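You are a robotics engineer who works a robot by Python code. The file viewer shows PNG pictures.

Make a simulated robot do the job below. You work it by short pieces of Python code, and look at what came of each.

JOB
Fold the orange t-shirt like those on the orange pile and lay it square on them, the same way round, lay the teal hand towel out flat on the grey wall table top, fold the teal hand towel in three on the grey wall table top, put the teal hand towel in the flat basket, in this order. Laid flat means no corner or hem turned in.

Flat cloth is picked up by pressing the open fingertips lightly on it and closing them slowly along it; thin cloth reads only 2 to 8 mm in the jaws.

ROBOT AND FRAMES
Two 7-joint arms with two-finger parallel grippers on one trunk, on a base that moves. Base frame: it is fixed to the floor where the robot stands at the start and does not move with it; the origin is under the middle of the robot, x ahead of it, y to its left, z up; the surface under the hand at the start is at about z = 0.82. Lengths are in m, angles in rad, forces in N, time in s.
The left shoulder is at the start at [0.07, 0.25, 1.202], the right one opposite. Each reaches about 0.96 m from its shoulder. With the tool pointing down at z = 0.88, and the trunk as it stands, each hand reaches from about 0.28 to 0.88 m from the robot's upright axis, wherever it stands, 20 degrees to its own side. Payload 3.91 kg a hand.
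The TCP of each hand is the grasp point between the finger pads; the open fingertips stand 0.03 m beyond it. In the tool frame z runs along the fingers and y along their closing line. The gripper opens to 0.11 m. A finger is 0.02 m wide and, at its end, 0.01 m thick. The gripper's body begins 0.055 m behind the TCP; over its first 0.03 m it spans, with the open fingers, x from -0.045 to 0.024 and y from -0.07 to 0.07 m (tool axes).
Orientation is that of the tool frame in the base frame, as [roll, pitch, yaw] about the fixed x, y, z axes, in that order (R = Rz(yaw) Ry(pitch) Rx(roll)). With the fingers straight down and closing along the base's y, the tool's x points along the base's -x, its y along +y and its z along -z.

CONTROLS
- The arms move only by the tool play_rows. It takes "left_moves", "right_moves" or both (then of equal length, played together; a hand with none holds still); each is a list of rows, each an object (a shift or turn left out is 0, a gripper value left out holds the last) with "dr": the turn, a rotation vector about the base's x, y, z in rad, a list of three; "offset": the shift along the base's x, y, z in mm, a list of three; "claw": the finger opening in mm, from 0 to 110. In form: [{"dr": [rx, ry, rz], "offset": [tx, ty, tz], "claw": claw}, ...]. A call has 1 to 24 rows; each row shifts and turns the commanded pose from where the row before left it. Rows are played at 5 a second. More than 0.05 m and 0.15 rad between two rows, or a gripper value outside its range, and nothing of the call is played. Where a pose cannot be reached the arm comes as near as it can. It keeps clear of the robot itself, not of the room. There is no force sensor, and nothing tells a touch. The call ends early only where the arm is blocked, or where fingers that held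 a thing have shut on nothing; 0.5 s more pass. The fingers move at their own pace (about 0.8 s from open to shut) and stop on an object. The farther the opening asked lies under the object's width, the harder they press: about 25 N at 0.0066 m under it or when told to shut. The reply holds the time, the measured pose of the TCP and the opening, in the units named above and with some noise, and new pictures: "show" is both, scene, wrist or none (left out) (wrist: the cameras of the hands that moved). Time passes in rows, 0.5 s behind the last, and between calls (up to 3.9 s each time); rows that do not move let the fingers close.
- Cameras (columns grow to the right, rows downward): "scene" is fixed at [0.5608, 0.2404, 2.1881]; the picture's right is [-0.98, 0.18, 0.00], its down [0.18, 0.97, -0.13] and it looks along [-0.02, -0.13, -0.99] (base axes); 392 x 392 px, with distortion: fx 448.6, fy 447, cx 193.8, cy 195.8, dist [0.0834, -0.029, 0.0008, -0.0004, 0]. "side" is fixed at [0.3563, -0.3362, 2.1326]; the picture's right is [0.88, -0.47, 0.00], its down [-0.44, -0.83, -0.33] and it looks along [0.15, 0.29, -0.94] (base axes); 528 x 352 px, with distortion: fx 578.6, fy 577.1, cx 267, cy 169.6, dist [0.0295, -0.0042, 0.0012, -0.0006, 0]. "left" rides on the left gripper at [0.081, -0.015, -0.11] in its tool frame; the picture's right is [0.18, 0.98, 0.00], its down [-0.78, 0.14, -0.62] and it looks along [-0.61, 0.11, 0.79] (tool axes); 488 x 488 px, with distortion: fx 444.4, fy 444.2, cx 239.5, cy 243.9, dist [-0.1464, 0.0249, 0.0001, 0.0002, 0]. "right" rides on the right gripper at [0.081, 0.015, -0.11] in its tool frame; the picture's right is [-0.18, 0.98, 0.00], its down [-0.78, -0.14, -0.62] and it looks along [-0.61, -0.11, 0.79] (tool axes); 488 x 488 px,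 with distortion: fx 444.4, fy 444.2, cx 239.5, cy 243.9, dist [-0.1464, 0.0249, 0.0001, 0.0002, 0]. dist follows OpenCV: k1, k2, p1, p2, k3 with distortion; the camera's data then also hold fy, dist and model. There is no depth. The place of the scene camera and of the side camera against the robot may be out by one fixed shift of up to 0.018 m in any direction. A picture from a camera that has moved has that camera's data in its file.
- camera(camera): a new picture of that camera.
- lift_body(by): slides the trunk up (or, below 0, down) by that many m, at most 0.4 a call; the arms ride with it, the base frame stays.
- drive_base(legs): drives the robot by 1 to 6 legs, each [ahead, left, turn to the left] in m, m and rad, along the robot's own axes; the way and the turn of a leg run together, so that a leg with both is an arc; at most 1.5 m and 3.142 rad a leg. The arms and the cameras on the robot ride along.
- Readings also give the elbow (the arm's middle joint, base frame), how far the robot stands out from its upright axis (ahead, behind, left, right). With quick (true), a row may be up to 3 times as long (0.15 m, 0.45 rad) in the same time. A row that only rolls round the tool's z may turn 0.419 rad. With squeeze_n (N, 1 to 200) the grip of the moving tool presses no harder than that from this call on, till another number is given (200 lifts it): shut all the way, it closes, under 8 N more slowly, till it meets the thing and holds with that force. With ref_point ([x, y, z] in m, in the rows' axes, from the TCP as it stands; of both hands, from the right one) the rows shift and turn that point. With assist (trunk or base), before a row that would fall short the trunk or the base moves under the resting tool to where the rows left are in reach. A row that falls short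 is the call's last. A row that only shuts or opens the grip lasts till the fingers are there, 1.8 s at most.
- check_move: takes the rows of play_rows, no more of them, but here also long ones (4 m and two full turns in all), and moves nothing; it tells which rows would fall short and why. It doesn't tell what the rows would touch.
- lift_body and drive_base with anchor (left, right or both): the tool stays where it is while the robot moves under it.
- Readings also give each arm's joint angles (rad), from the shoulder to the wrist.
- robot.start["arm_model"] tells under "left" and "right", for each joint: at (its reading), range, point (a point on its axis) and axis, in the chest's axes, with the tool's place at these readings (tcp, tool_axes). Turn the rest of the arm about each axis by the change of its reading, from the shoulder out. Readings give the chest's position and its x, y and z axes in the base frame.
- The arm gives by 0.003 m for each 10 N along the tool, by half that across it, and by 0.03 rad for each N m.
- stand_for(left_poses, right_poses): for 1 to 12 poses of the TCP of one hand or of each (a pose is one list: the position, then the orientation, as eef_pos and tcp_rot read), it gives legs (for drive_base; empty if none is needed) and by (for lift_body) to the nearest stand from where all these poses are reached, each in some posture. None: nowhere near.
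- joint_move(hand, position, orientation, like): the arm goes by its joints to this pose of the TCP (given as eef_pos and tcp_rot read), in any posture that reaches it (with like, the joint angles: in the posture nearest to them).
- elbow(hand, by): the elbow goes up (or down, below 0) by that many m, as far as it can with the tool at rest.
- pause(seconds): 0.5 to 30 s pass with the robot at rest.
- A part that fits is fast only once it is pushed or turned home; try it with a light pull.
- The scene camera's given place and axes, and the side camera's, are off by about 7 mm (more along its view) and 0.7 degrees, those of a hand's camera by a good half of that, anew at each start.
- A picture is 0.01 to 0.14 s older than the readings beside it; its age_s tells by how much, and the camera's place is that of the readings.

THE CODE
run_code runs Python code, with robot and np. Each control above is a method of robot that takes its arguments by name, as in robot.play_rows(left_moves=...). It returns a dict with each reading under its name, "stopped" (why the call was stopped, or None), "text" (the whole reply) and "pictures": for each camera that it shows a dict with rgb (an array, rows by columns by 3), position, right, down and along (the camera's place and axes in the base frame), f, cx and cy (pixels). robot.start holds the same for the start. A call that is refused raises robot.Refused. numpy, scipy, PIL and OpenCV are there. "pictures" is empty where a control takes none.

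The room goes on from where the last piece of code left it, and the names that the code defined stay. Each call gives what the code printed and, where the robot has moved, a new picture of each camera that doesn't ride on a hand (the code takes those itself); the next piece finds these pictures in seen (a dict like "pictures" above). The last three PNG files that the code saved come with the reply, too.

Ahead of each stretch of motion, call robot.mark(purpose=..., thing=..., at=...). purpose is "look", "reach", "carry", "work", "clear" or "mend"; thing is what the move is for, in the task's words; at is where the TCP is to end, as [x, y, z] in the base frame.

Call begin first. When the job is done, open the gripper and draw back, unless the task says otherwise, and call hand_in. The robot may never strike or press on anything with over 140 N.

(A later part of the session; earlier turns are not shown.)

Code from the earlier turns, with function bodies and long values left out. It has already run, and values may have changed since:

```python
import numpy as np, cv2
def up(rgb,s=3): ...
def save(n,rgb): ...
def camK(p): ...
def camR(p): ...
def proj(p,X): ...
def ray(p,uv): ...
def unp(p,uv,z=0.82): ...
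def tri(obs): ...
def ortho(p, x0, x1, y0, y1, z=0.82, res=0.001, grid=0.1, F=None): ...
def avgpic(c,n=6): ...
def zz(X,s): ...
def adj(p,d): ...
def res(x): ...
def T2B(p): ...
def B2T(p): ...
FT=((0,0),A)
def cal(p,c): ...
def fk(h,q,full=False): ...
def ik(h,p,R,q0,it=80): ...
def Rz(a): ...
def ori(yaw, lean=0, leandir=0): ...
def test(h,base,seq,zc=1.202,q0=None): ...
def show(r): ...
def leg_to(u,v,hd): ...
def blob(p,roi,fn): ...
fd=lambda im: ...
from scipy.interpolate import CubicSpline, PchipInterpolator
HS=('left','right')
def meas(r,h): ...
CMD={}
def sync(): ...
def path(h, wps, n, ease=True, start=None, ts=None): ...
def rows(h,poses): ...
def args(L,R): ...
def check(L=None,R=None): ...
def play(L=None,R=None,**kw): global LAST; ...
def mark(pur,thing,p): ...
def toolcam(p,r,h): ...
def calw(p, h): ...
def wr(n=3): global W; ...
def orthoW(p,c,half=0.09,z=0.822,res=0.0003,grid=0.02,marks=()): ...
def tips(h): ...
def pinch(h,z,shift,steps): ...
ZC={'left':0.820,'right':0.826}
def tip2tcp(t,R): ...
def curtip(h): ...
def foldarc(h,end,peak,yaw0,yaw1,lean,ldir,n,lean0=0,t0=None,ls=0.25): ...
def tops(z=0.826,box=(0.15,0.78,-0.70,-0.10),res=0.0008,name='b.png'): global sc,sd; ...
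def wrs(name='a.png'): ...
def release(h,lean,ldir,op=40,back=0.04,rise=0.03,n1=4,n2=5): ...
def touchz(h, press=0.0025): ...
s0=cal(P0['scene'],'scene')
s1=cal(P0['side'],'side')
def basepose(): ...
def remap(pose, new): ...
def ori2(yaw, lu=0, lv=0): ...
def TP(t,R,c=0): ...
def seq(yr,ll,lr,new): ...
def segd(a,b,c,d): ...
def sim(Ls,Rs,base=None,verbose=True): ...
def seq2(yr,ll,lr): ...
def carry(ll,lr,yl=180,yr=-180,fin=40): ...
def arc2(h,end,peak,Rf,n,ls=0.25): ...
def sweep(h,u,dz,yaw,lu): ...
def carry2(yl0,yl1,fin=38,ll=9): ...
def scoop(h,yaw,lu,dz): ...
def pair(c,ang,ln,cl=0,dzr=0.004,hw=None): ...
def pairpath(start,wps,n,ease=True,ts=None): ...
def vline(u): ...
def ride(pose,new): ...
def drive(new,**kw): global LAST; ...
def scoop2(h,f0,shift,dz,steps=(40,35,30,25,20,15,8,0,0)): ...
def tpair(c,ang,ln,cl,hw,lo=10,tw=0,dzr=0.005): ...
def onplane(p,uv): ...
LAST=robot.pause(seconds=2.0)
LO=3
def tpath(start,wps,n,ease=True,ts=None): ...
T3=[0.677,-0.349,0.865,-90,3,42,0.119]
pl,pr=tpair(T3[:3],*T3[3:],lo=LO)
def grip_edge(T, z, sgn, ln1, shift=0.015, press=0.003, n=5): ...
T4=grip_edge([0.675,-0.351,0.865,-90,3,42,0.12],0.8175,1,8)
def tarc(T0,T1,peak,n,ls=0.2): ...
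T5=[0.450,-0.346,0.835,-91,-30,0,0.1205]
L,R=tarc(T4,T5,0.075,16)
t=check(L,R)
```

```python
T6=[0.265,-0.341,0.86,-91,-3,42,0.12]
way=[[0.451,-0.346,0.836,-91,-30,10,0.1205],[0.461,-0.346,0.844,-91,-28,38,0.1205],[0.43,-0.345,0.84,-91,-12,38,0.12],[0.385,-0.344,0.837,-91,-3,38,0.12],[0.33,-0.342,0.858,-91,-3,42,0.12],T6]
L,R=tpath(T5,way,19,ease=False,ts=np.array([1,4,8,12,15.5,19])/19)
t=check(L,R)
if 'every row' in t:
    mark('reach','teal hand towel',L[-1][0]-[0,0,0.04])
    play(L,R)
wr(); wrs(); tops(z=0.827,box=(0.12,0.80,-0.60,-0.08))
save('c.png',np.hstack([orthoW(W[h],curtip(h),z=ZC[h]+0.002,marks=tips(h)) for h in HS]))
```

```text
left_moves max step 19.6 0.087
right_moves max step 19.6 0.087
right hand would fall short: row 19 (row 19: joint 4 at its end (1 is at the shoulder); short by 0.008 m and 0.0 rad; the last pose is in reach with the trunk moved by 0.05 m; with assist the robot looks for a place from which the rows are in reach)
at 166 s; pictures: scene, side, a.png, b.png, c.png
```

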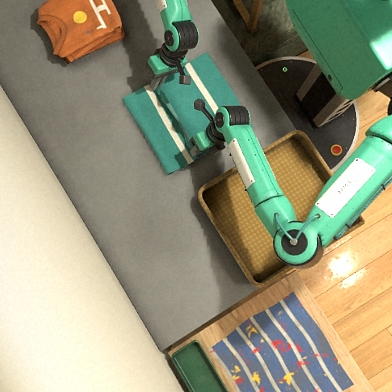

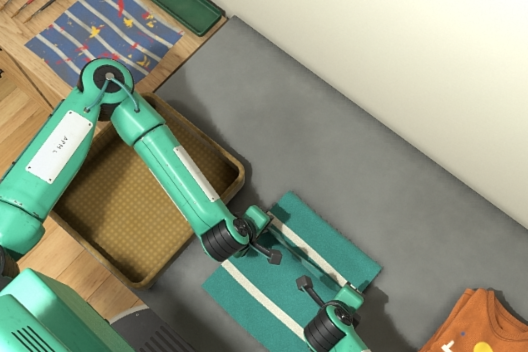

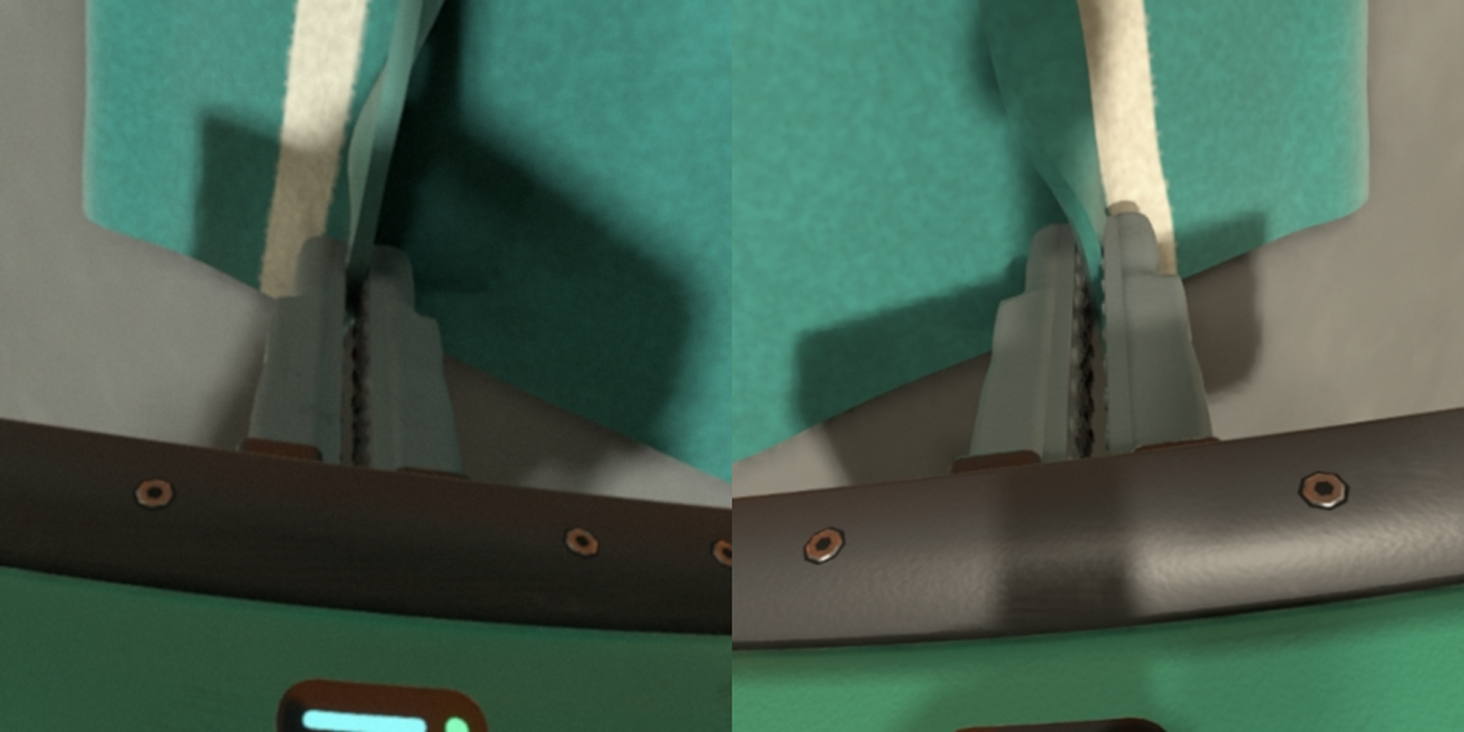

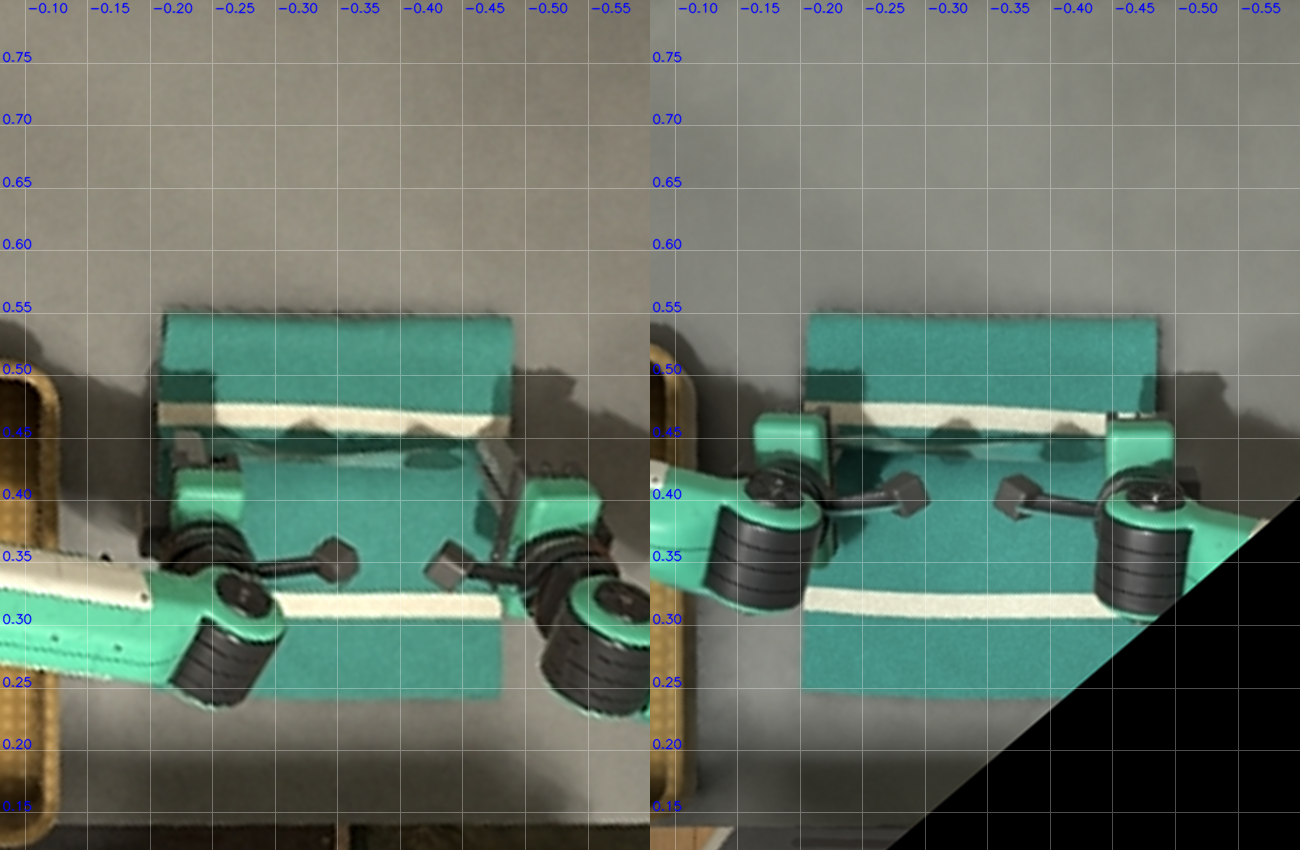

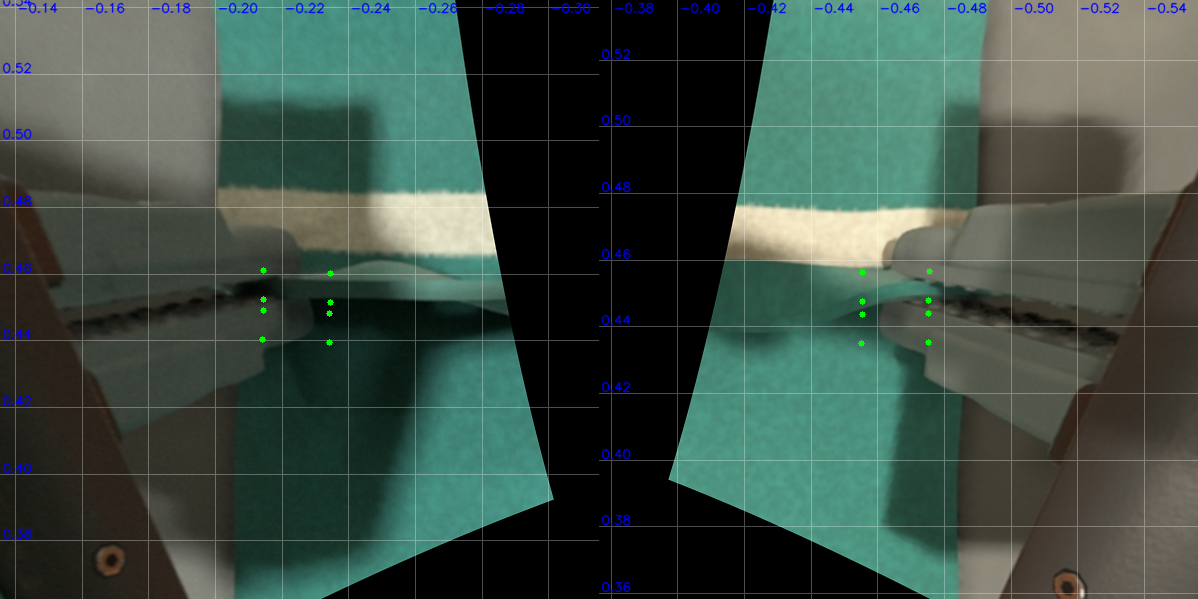

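```python
for ln0,l1,l2 in[(1,-2,-6),(1,-1,-4),(2,0,-3)]:
    fut=[tpair(y[:3],*y[3:],lo=LO) for y in [[0.385,-0.344,0.837,-91,-3,38,0.12],[0.267,-0.341,0.85,-91,ln0,42,0.12],[0.265,-0.341,0.8175,-91,l1,42,0.12],[0.28,-0.341,0.8175,-91,l2,0,0.12],[0.295,-0.341,0.85,-91,l2,0,0.12],[0.39,-0.343,0.91,-91,8,0,0.12],[0.51,-0.346,0.84,-91,30,0,0.12]]]
    print(ln0,l1,l2,robot.check_move(**args([p[0] for p in fut],[p[1] for p in fut]))['text'])
```

```text
1 -2 -6 every row is in reach
1 -1 -4 every row is in reach
2 0 -3 every row is in reach
at 166 s; pictures: scene, side
```

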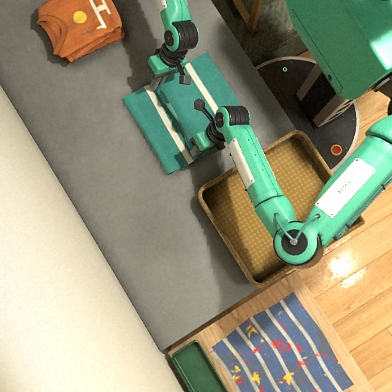

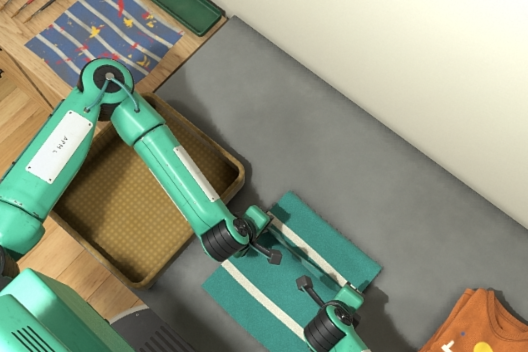

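```python
T6=[0.267,-0.341,0.848,-91,1,42,0.12]
way=[[0.451,-0.346,0.836,-91,-30,10,0.1205],[0.461,-0.346,0.844,-91,-28,38,0.1205],[0.43,-0.345,0.84,-91,-12,38,0.12],[0.385,-0.344,0.837,-91,-3,38,0.12],[0.33,-0.342,0.848,-91,0,42,0.12],T6]
L,R=tpath(T5,way,19,ease=False,ts=np.array([1,4,8,12,15.5,19])/19)
t=check(L,R)
if 'every row' in t:
    mark('reach','teal hand towel',L[-1][0]-[0,0,0.03])
    play(L,R)
wr(); wrs(); tops(z=0.827,box=(0.12,0.80,-0.60,-0.08))
save('c.png',np.hstack([orthoW(W[h],curtip(h),z=ZC[h]+0.002,marks=tips(h)) for h in HS]))
```

```text
left_moves max step 18.8 0.087
right_moves max step 18.8 0.087
every row is in reach
left T [ 0.2685 -0.2189  0.879 ] open 0.0416 q [ 1.36  0.38 -1.82  2.26 -1.94  1.4   0.37] elb [0.39 0.14 1.12]
right T [ 0.2642 -0.4617  0.8842] open 0.042 q [ 1.35  1.05 -1.84  2.48 -1.99  1.33 -0.1 ] elb [ 0.21 -0.83  1.15]
t 170.8 base [-0.0596 -0.2327] -1.3 chest z 1.2042 stopped None
   left dev mm [-1.1  0.6  1. ] deg [ 0.4 -0.1  0.2]
   right dev mm [-1.2  0.8  1.2] deg [-0.1  0.   0.3]
at 171 s; pictures: scene, side, a.png, b.png, c.png
```

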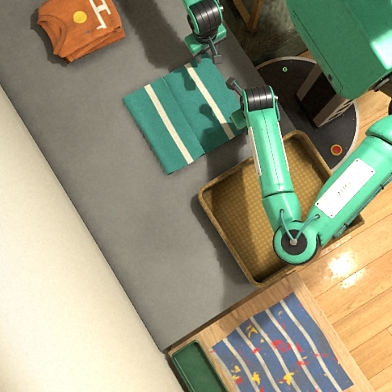

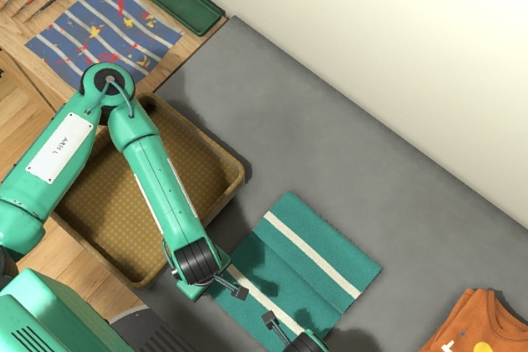

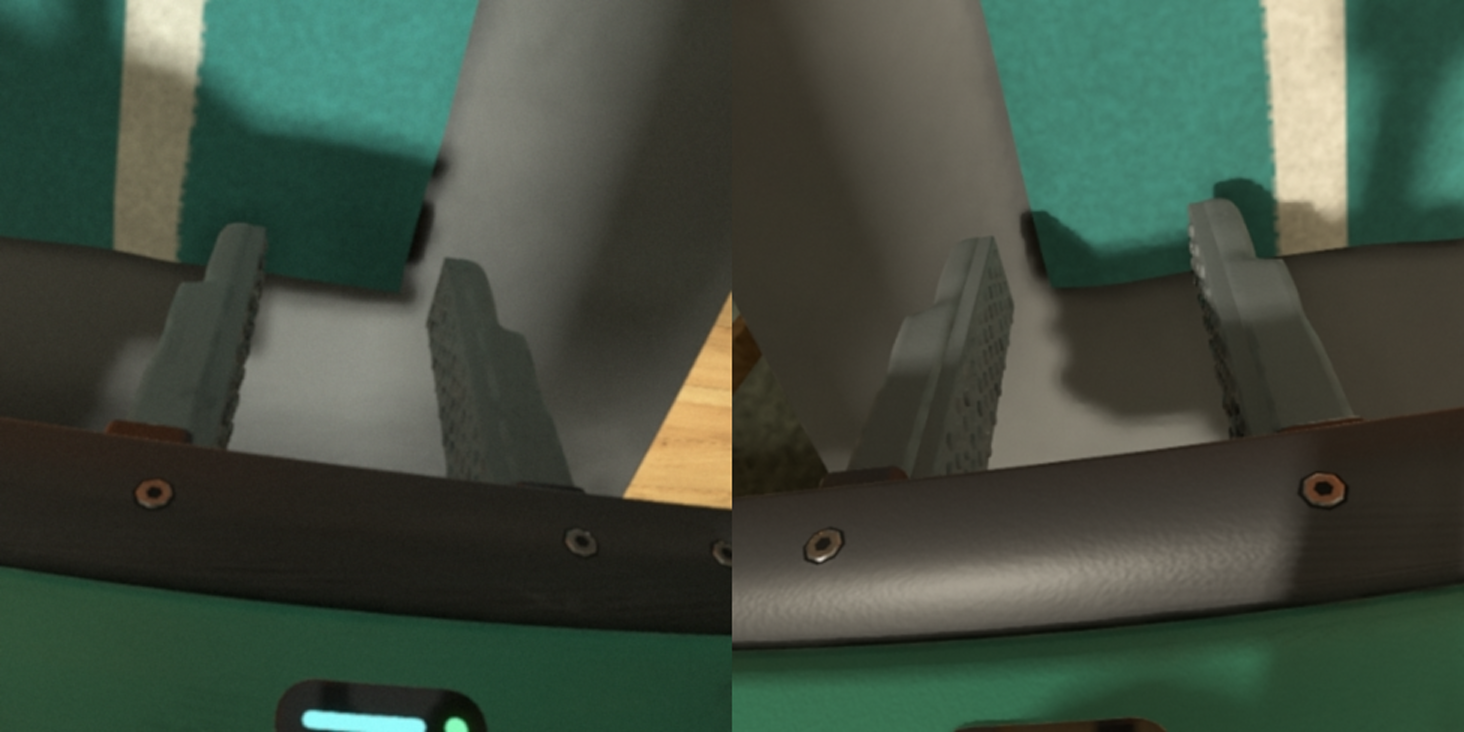

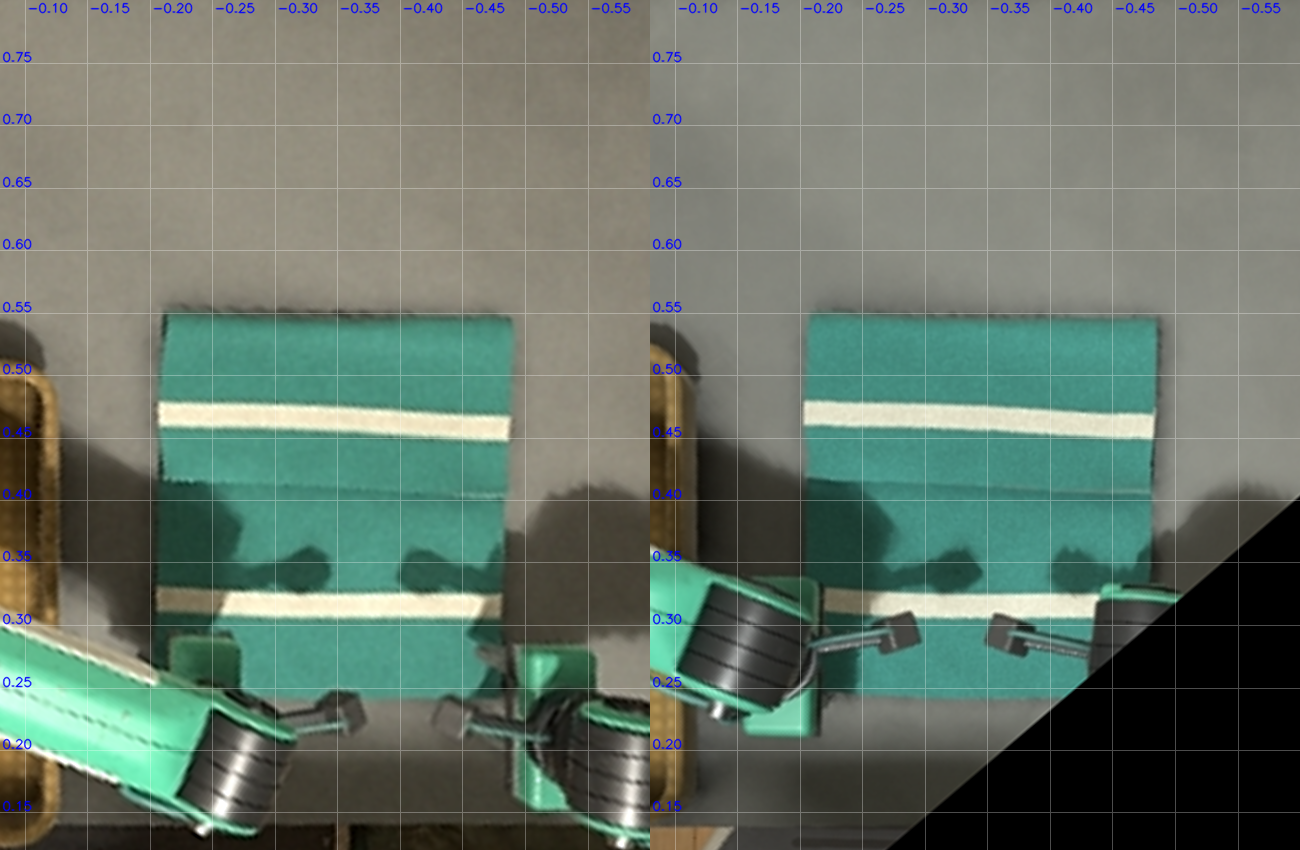

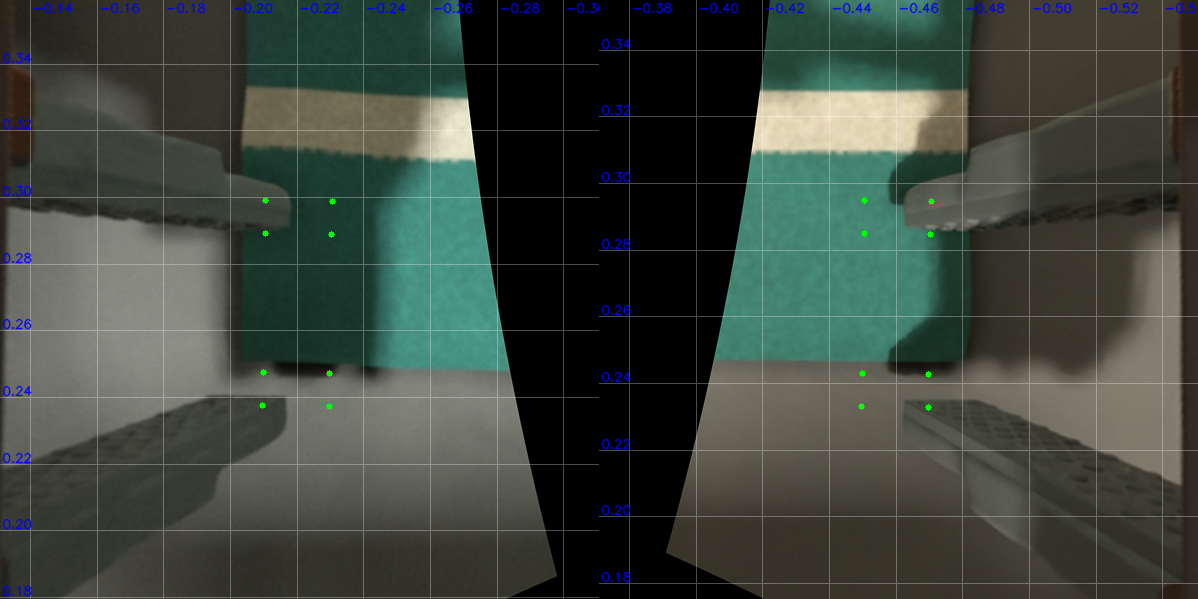

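```python
T7=grip_edge([0.2655,-0.342,0.85,-91,-2,42,0.12],0.817,-1,-6,n=4)
ok=min(LAST['left_opening'],LAST['right_opening'])>0.0028
wr(); wrs('c.png')
T8=[0.507,-0.347,0.841,-91,30,0,0.1205]
L,R=tarc(T7,T8,0.08,17)
t=check(L,R)
if ok and 'every row' in t:
    mark('work','teal hand towel',L[-1][0])
    play(L,R)
wr(); wrs(); tops(z=0.83,box=(0.12,0.80,-0.60,-0.08))
```

```text
left T [ 0.2646 -0.2198  0.8503] open 0.0416 q [ 1.33  0.36 -1.89  2.26 -2.06  1.39  0.41] elb [0.38 0.13 1.11]
right T [ 0.2602 -0.4623  0.8542] open 0.0422 q [ 1.28  1.05 -1.88  2.47 -2.15  1.3  -0.07] elb [ 0.2  -0.83  1.14]
t 172.1 base [-0.0596 -0.2327] -1.3 chest z 1.2043 stopped None
   left dev mm [-2.   0.6  3.4] deg [ 0.4 -0.2  0.2]
   right dev mm [-2.1  1.2  2.3] deg [-0.1  0.1  0.2]
left give mm 2.9
right give mm 0.8
left T [ 0.2768 -0.2201  0.8504] open 0.0077 q [ 1.34  0.36 -1.9   2.26 -2.13  1.4   0.42] elb [0.39 0.13 1.11]
right T [ 0.2725 -0.4624  0.8533] open 0.0081 q [ 1.26  1.05 -1.88  2.47 -2.23  1.3  -0.05] elb [ 0.2  -0.83  1.13]
t 178.6 base [-0.0596 -0.2327] -1.3 chest z 1.2041 stopped None
   left dev mm [-2.7  0.3  3.7] deg [ 0.3 -0.2  0.1]
   right dev mm [-2.8  1.1  3.7] deg [-0.2 -0.2  0.2]
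left_moves max step 25.6 0.058
right_moves max step 25.6 0.058
every row is in reach
left T [ 0.5229 -0.2242  0.868 ] open 0.0044 q [ 1.34  0.23 -1.64  1.18 -1.28  1.63 -0.61] elb [0.4  0.08 1.11]
right T [ 0.5185 -0.4682  0.8734] open 0.0044 q [ 1.4   0.61 -1.73  1.36 -1.26  1.64 -0.84] elb [ 0.33 -0.71  1.14]
t 183.1 base [-0.0596 -0.2327] -1.3 chest z 1.2037 stopped None
   left dev mm [-1.2  1.1  1.1] deg [ 0.2 -0.  -0.1]
   right dev mm [-1.3  1.1  1.5] deg [ 0.3 -0.2  0.1]
at 183 s; pictures: scene, side, c.png, a.png, b.png
```

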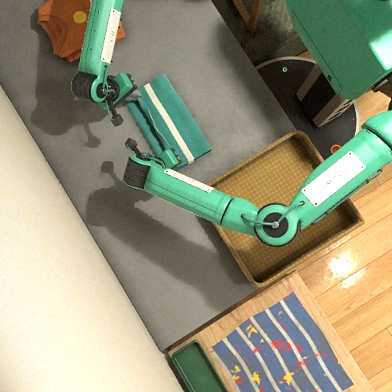

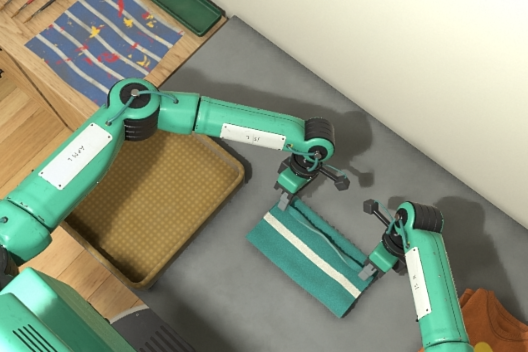

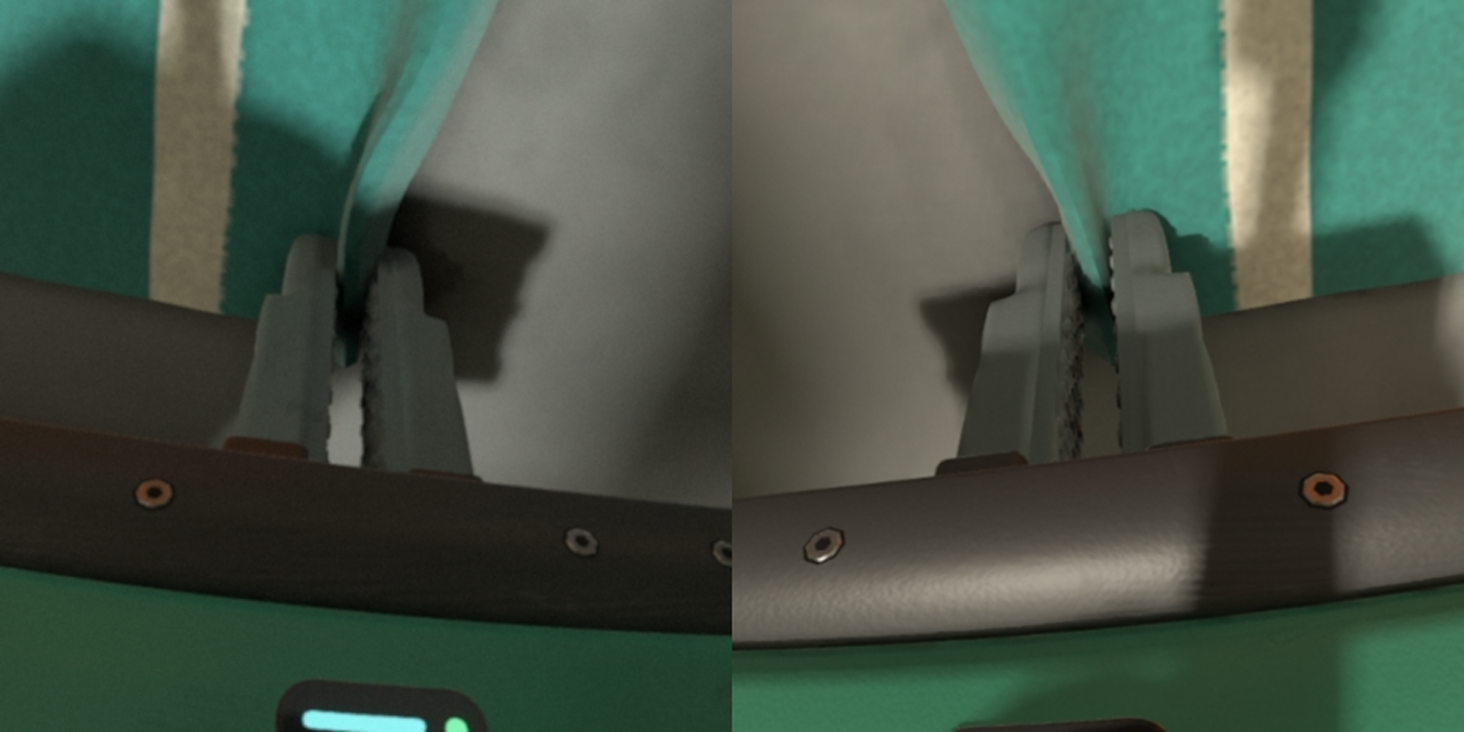

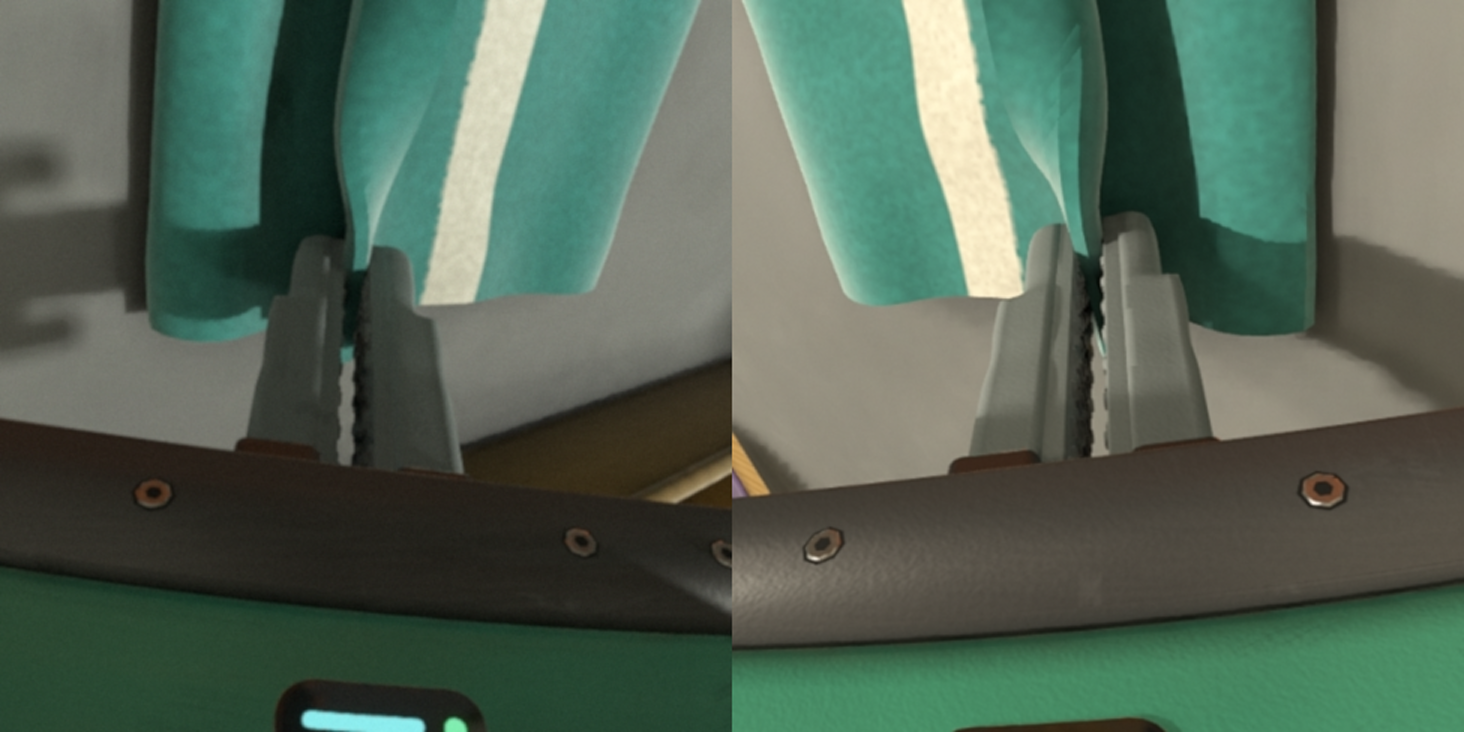

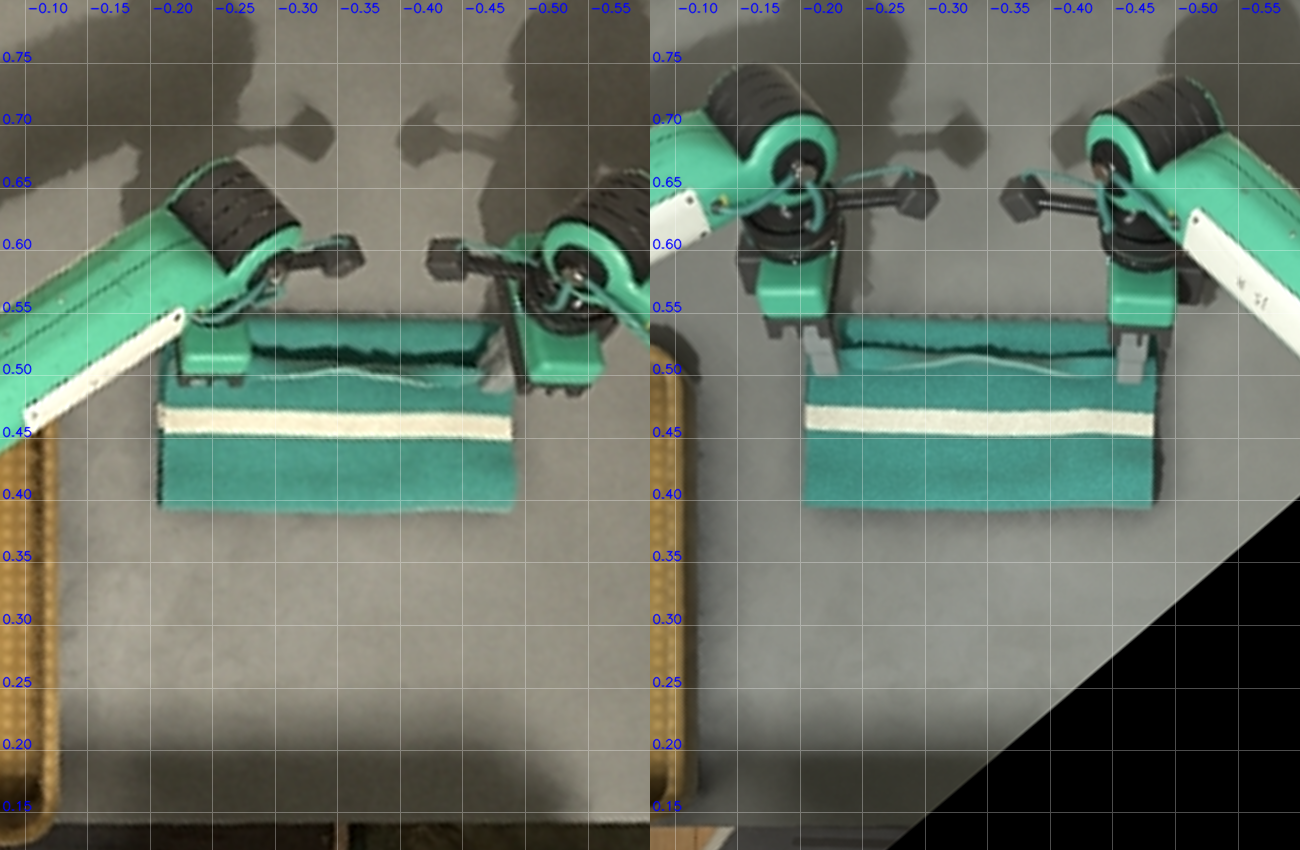

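```python
T9=[0.575,-0.347,0.885,-91,6,48,0.116]
way=[[0.507,-0.347,0.842,-91,30,10,0.1205],[0.497,-0.347,0.850,-91,28,38,0.1205],[0.53,-0.347,0.848,-91,14,38,0.12],[0.572,-0.347,0.847,-91,6,38,0.12],T9]
L,R=tpath(T8,way,16,ease=False,ts=np.array([1,4,8,12,16])/16)
t=check(L,R)
if 'every row' in t:
    mark('clear','teal hand towel',L[-1][0])
    play(L,R); LAST=robot.pause(seconds=2.0)
wr(); wrs(); tops(z=0.832,box=(0.12,0.80,-0.60,-0.08))
save('c.png',np.hstack([orthoW(W[h],curtip(h)-[0.04,0,0],z=ZC[h]+0.010,marks=tips(h)) for h in HS]))
```

```text
left_moves max step 14.1 0.075
right_moves max step 14.1 0.075
every row is in reach
left T [ 0.5795 -0.229   0.9155] open 0.0482 q [ 1.47  0.27 -1.67  1.32 -1.52  1.43 -0.52] elb [0.4  0.09 1.16]
right T [ 0.575  -0.464   0.9212] open 0.0484 q [ 1.49  0.67 -1.69  1.5  -1.51  1.43 -0.76] elb [ 0.32 -0.73  1.18]
t 186.7 base [-0.0596 -0.2327] -1.3 chest z 1.2041 stopped None
   left dev mm [-0.7  0.5  0.7] deg [ 0.3 -0.  -0.1]
   right dev mm [-1.   0.6  1.4] deg [ 0.1 -0.   0.3]
at 189 s; pictures: scene, side, a.png, b.png, c.png
```

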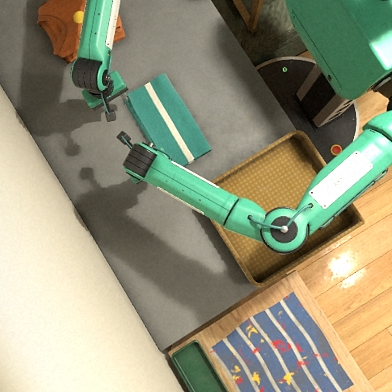

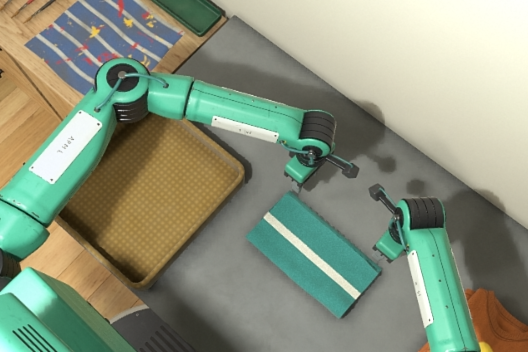

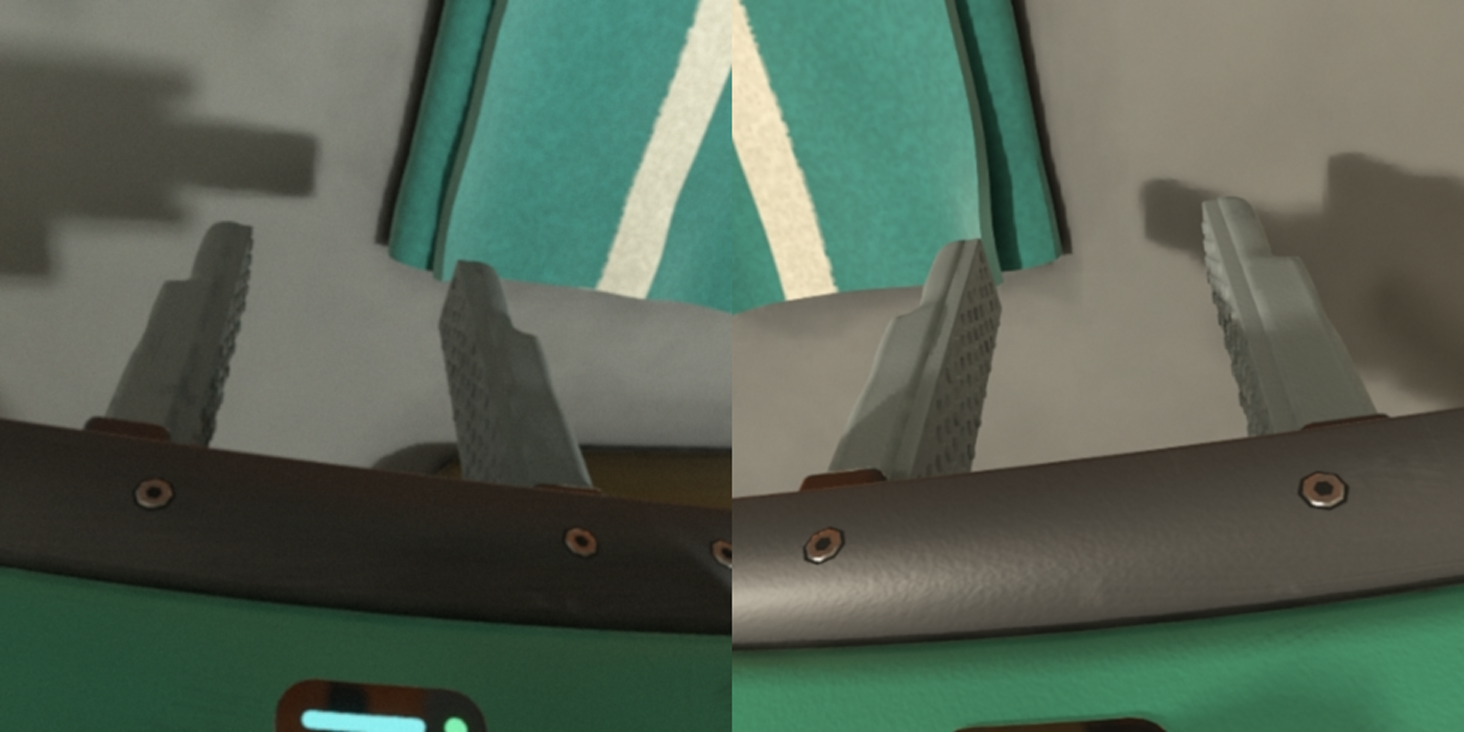

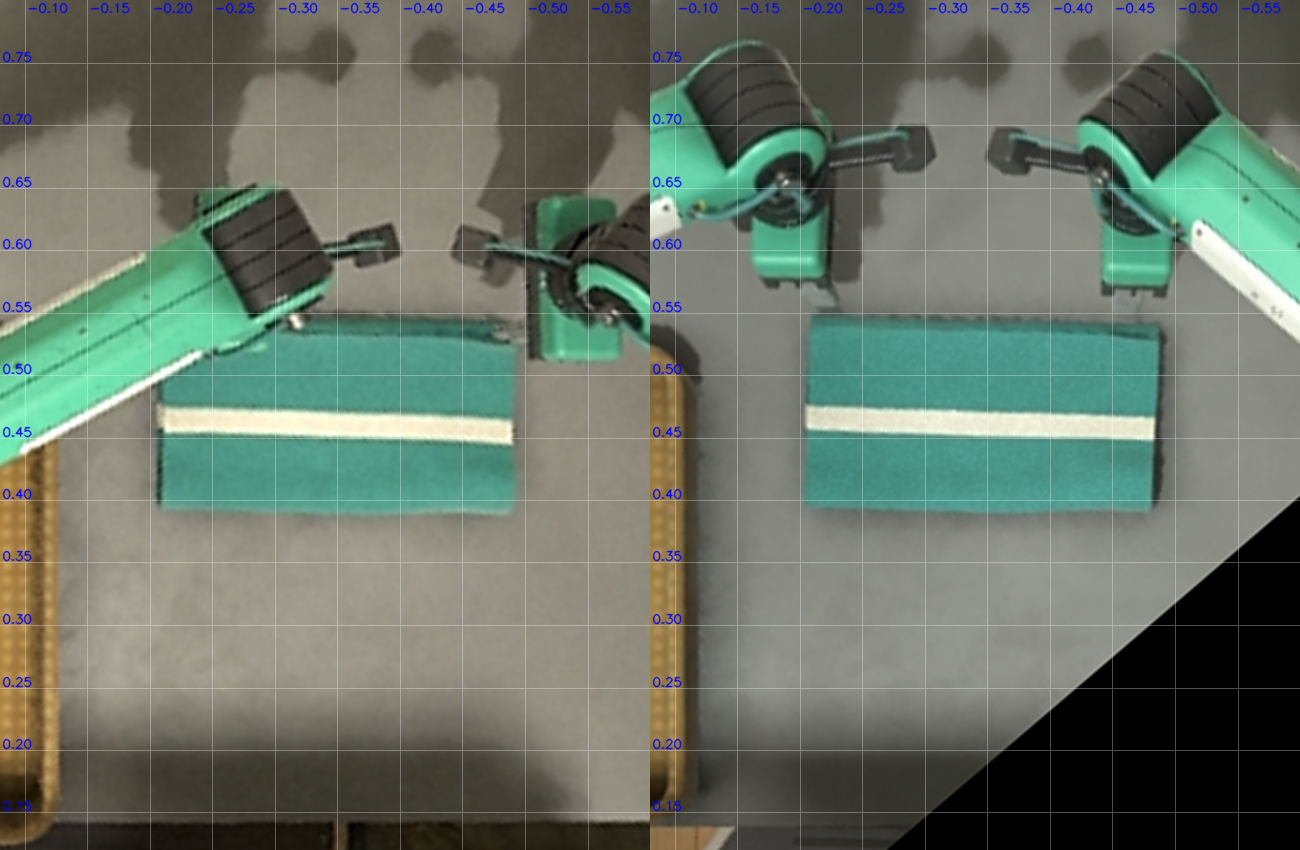

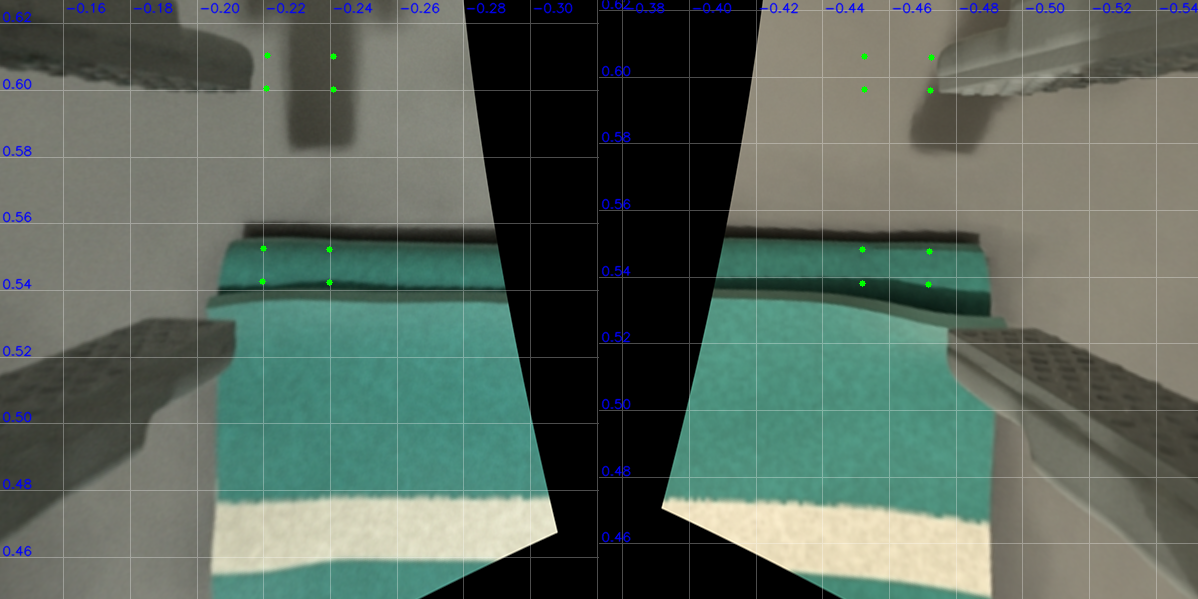

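```python
LO=8
VB=0.049
for new3 in [(-0.065,-0.225,28),(-0.07,-0.10,16)]:
    fut=[tpair(y[:3],*y[3:],lo=LO) for y in [[0.40,0.0,1.04,-78,12,0,0.105],[0.25,VB,1.03,-90,15,0,0.105],[0.255,VB,0.96,-90,17,0,0.105],[0.31,VB,0.90,-90,21,0,0.105],[0.375,VB,0.853,-90,25,0,0.105],[0.44,VB,0.86,-90,5,0,0.105],[0.44,VB,1.0,-90,0,0,0.105]]]
    print(new3,robot.check_move(**args([remap(p[0],new3) for p in fut],[remap(p[1],new3) for p in fut]))['text'])
# the basket's floor: the height at which the two views of the weave agree
g=lambda im:(lambda x:x-cv2.GaussianBlur(x,(0,0),10))(cv2.cvtColor(im,cv2.COLOR_RGB2GRAY).astype(np.float32))
for z in np.arange(0.815,0.846,0.005):
    a_=g(ortho(s0,0.30,0.47,-0.07,0.13,z=z,res=0.001,F=FT,grid=0)); b_=g(ortho(s1,0.30,0.47,-0.07,0.13,z=z,res=0.001,F=FT,grid=0))
    print(round(z,3),round(float((a_*b_).sum()/np.sqrt((a_*a_).sum()*(b_*b_).sum())),3),end=' | ')
save('a.png',np.hstack([ortho(p,0.10,0.56,-0.16,0.26,z=0.828,res=0.0006,F=FT,grid=0.05) for p in(s0,s1)]))
```

```text
(-0.065, -0.225, 28) every row is in reach
(-0.07, -0.1, 16) every row is in reach
0.815 -0.231 | 0.82 0.337 | 0.825 0.833 | 0.83 0.811 | 0.835 0.268 | 0.84 -0.349 | 0.845 -0.663 |
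at 189 s; pictures: scene, side, a.png
```

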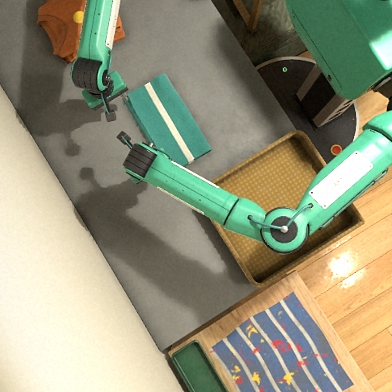

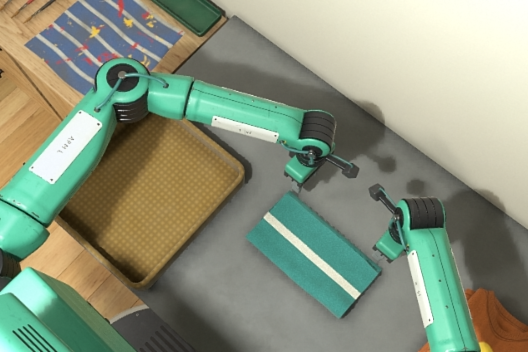

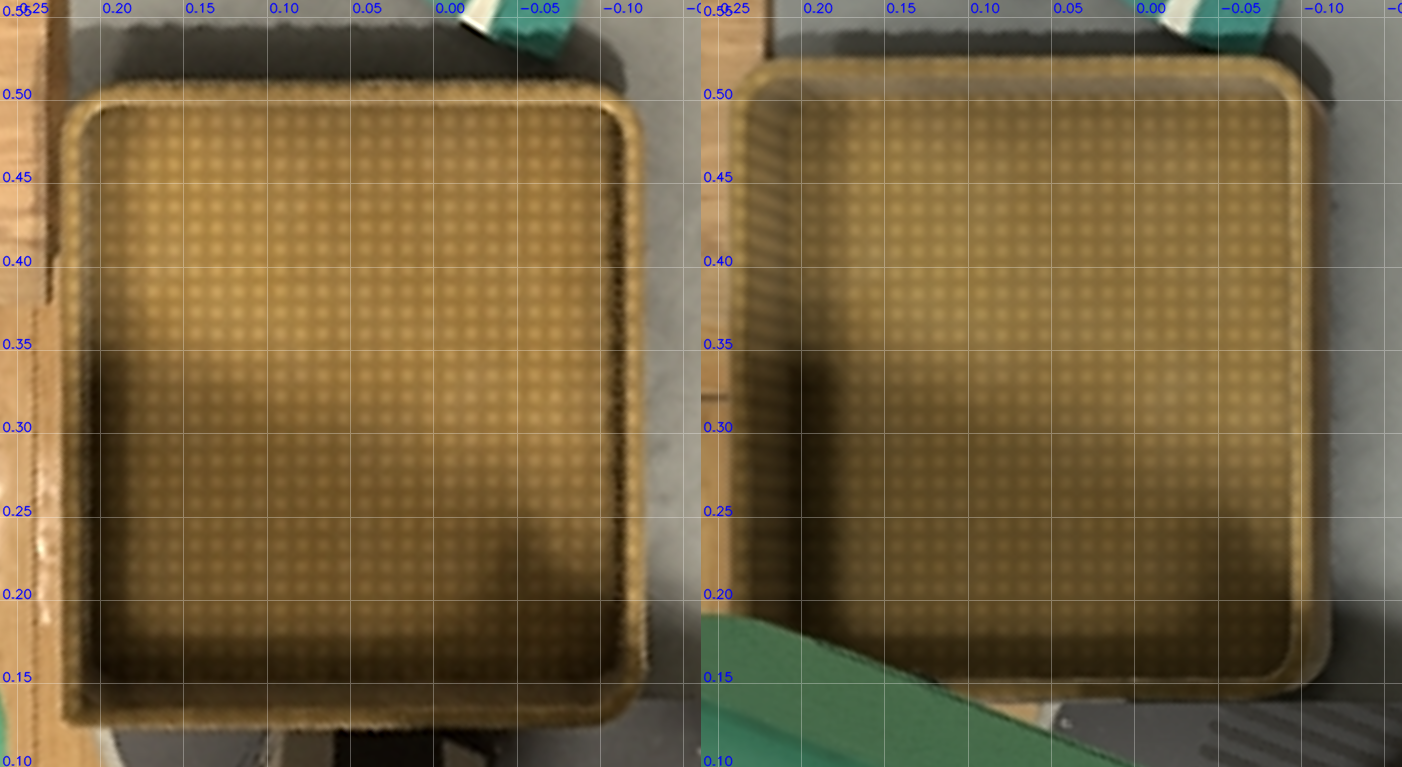

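```python
T10=[0.532,-0.348,0.856,-91,9,50,0.105]
pl,pr=tpair(T10[:3],*T10[3:],lo=LO)
pl2,pr2=tpair((0.532,-0.348,0.820),*T10[3:],lo=LO)
mark('reach','teal hand towel',pl2[0])
L=path('left',[pl,pl2],9); R=path('right',[pr,pr2],9)
t=check(L,R)
play(L,R); wr(); wrs('c.png')
zl,gl=touchz('left',0.003); zr,gr=touchz('right',0.003)
dl=zl-CMD['left'][0][2]; dr=zr-CMD['right'][0][2]; L=[];R=[]
for o in (45,40,35,30,25,20,15,8,0,0):
    f=min(1,(50-o)/32); a,b=tpair((0.532-0.016*f,-0.348,0.820),-91,9+7*f,o,0.105,lo=LO)
    a[0]=a[0]+[0,0,dl]; b[0]=b[0]+[0,0,dr]; L.append(a); R.append(b)
if gl>0.0005 and gr>0.0005: play(L,R)
T11=[0.516,-0.348,0.820+dl,-91,16,0,0.105]
wr(); wrs(); tops(z=0.832,box=(0.12,0.80,-0.60,-0.08))
```

```text
left_moves max step 12.5 0.024
right_moves max step 12.3 0.024
every row is in reach
left T [ 0.5381 -0.2388  0.8535] open 0.051 q [ 1.36  0.3  -1.68  1.39 -1.54  1.32 -0.49] elb [0.39 0.11 1.12]
right T [ 0.533  -0.4561  0.8588] open 0.0484 q [ 1.4   0.71 -1.72  1.56 -1.49  1.31 -0.75] elb [ 0.31 -0.74  1.14]
t 190.9 base [-0.0596 -0.2327] -1.3 chest z 1.2018 stopped None
   left dev mm [-0.4  0.1  4.2] deg [ 0.1  0.1 -0.2]
   right dev mm [-1.7  1.2  4.5] deg [ 0.1 -0.2  0.5]
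left give mm 3.7
right give mm 3.0
left T [ 0.5258 -0.2386  0.8524] open 0.0136 q [ 1.34  0.29 -1.66  1.35 -1.44  1.39 -0.52] elb [0.39 0.1  1.11]
right T [ 0.5216 -0.456   0.8596] open 0.0132 q [ 1.39  0.7  -1.71  1.52 -1.4   1.39 -0.78] elb [ 0.31 -0.73  1.14]
t 193.4 base [-0.0596 -0.2327] -1.3 chest z 1.2016 stopped None
   left dev mm [-0.3  0.4  3.2] deg [0.2 0.2 0. ]
   right dev mm [-0.7  1.3  6.1] deg [ 0.4 -0.1  0.2]
at 193 s; pictures: scene, side, c.png, a.png, b.png
```

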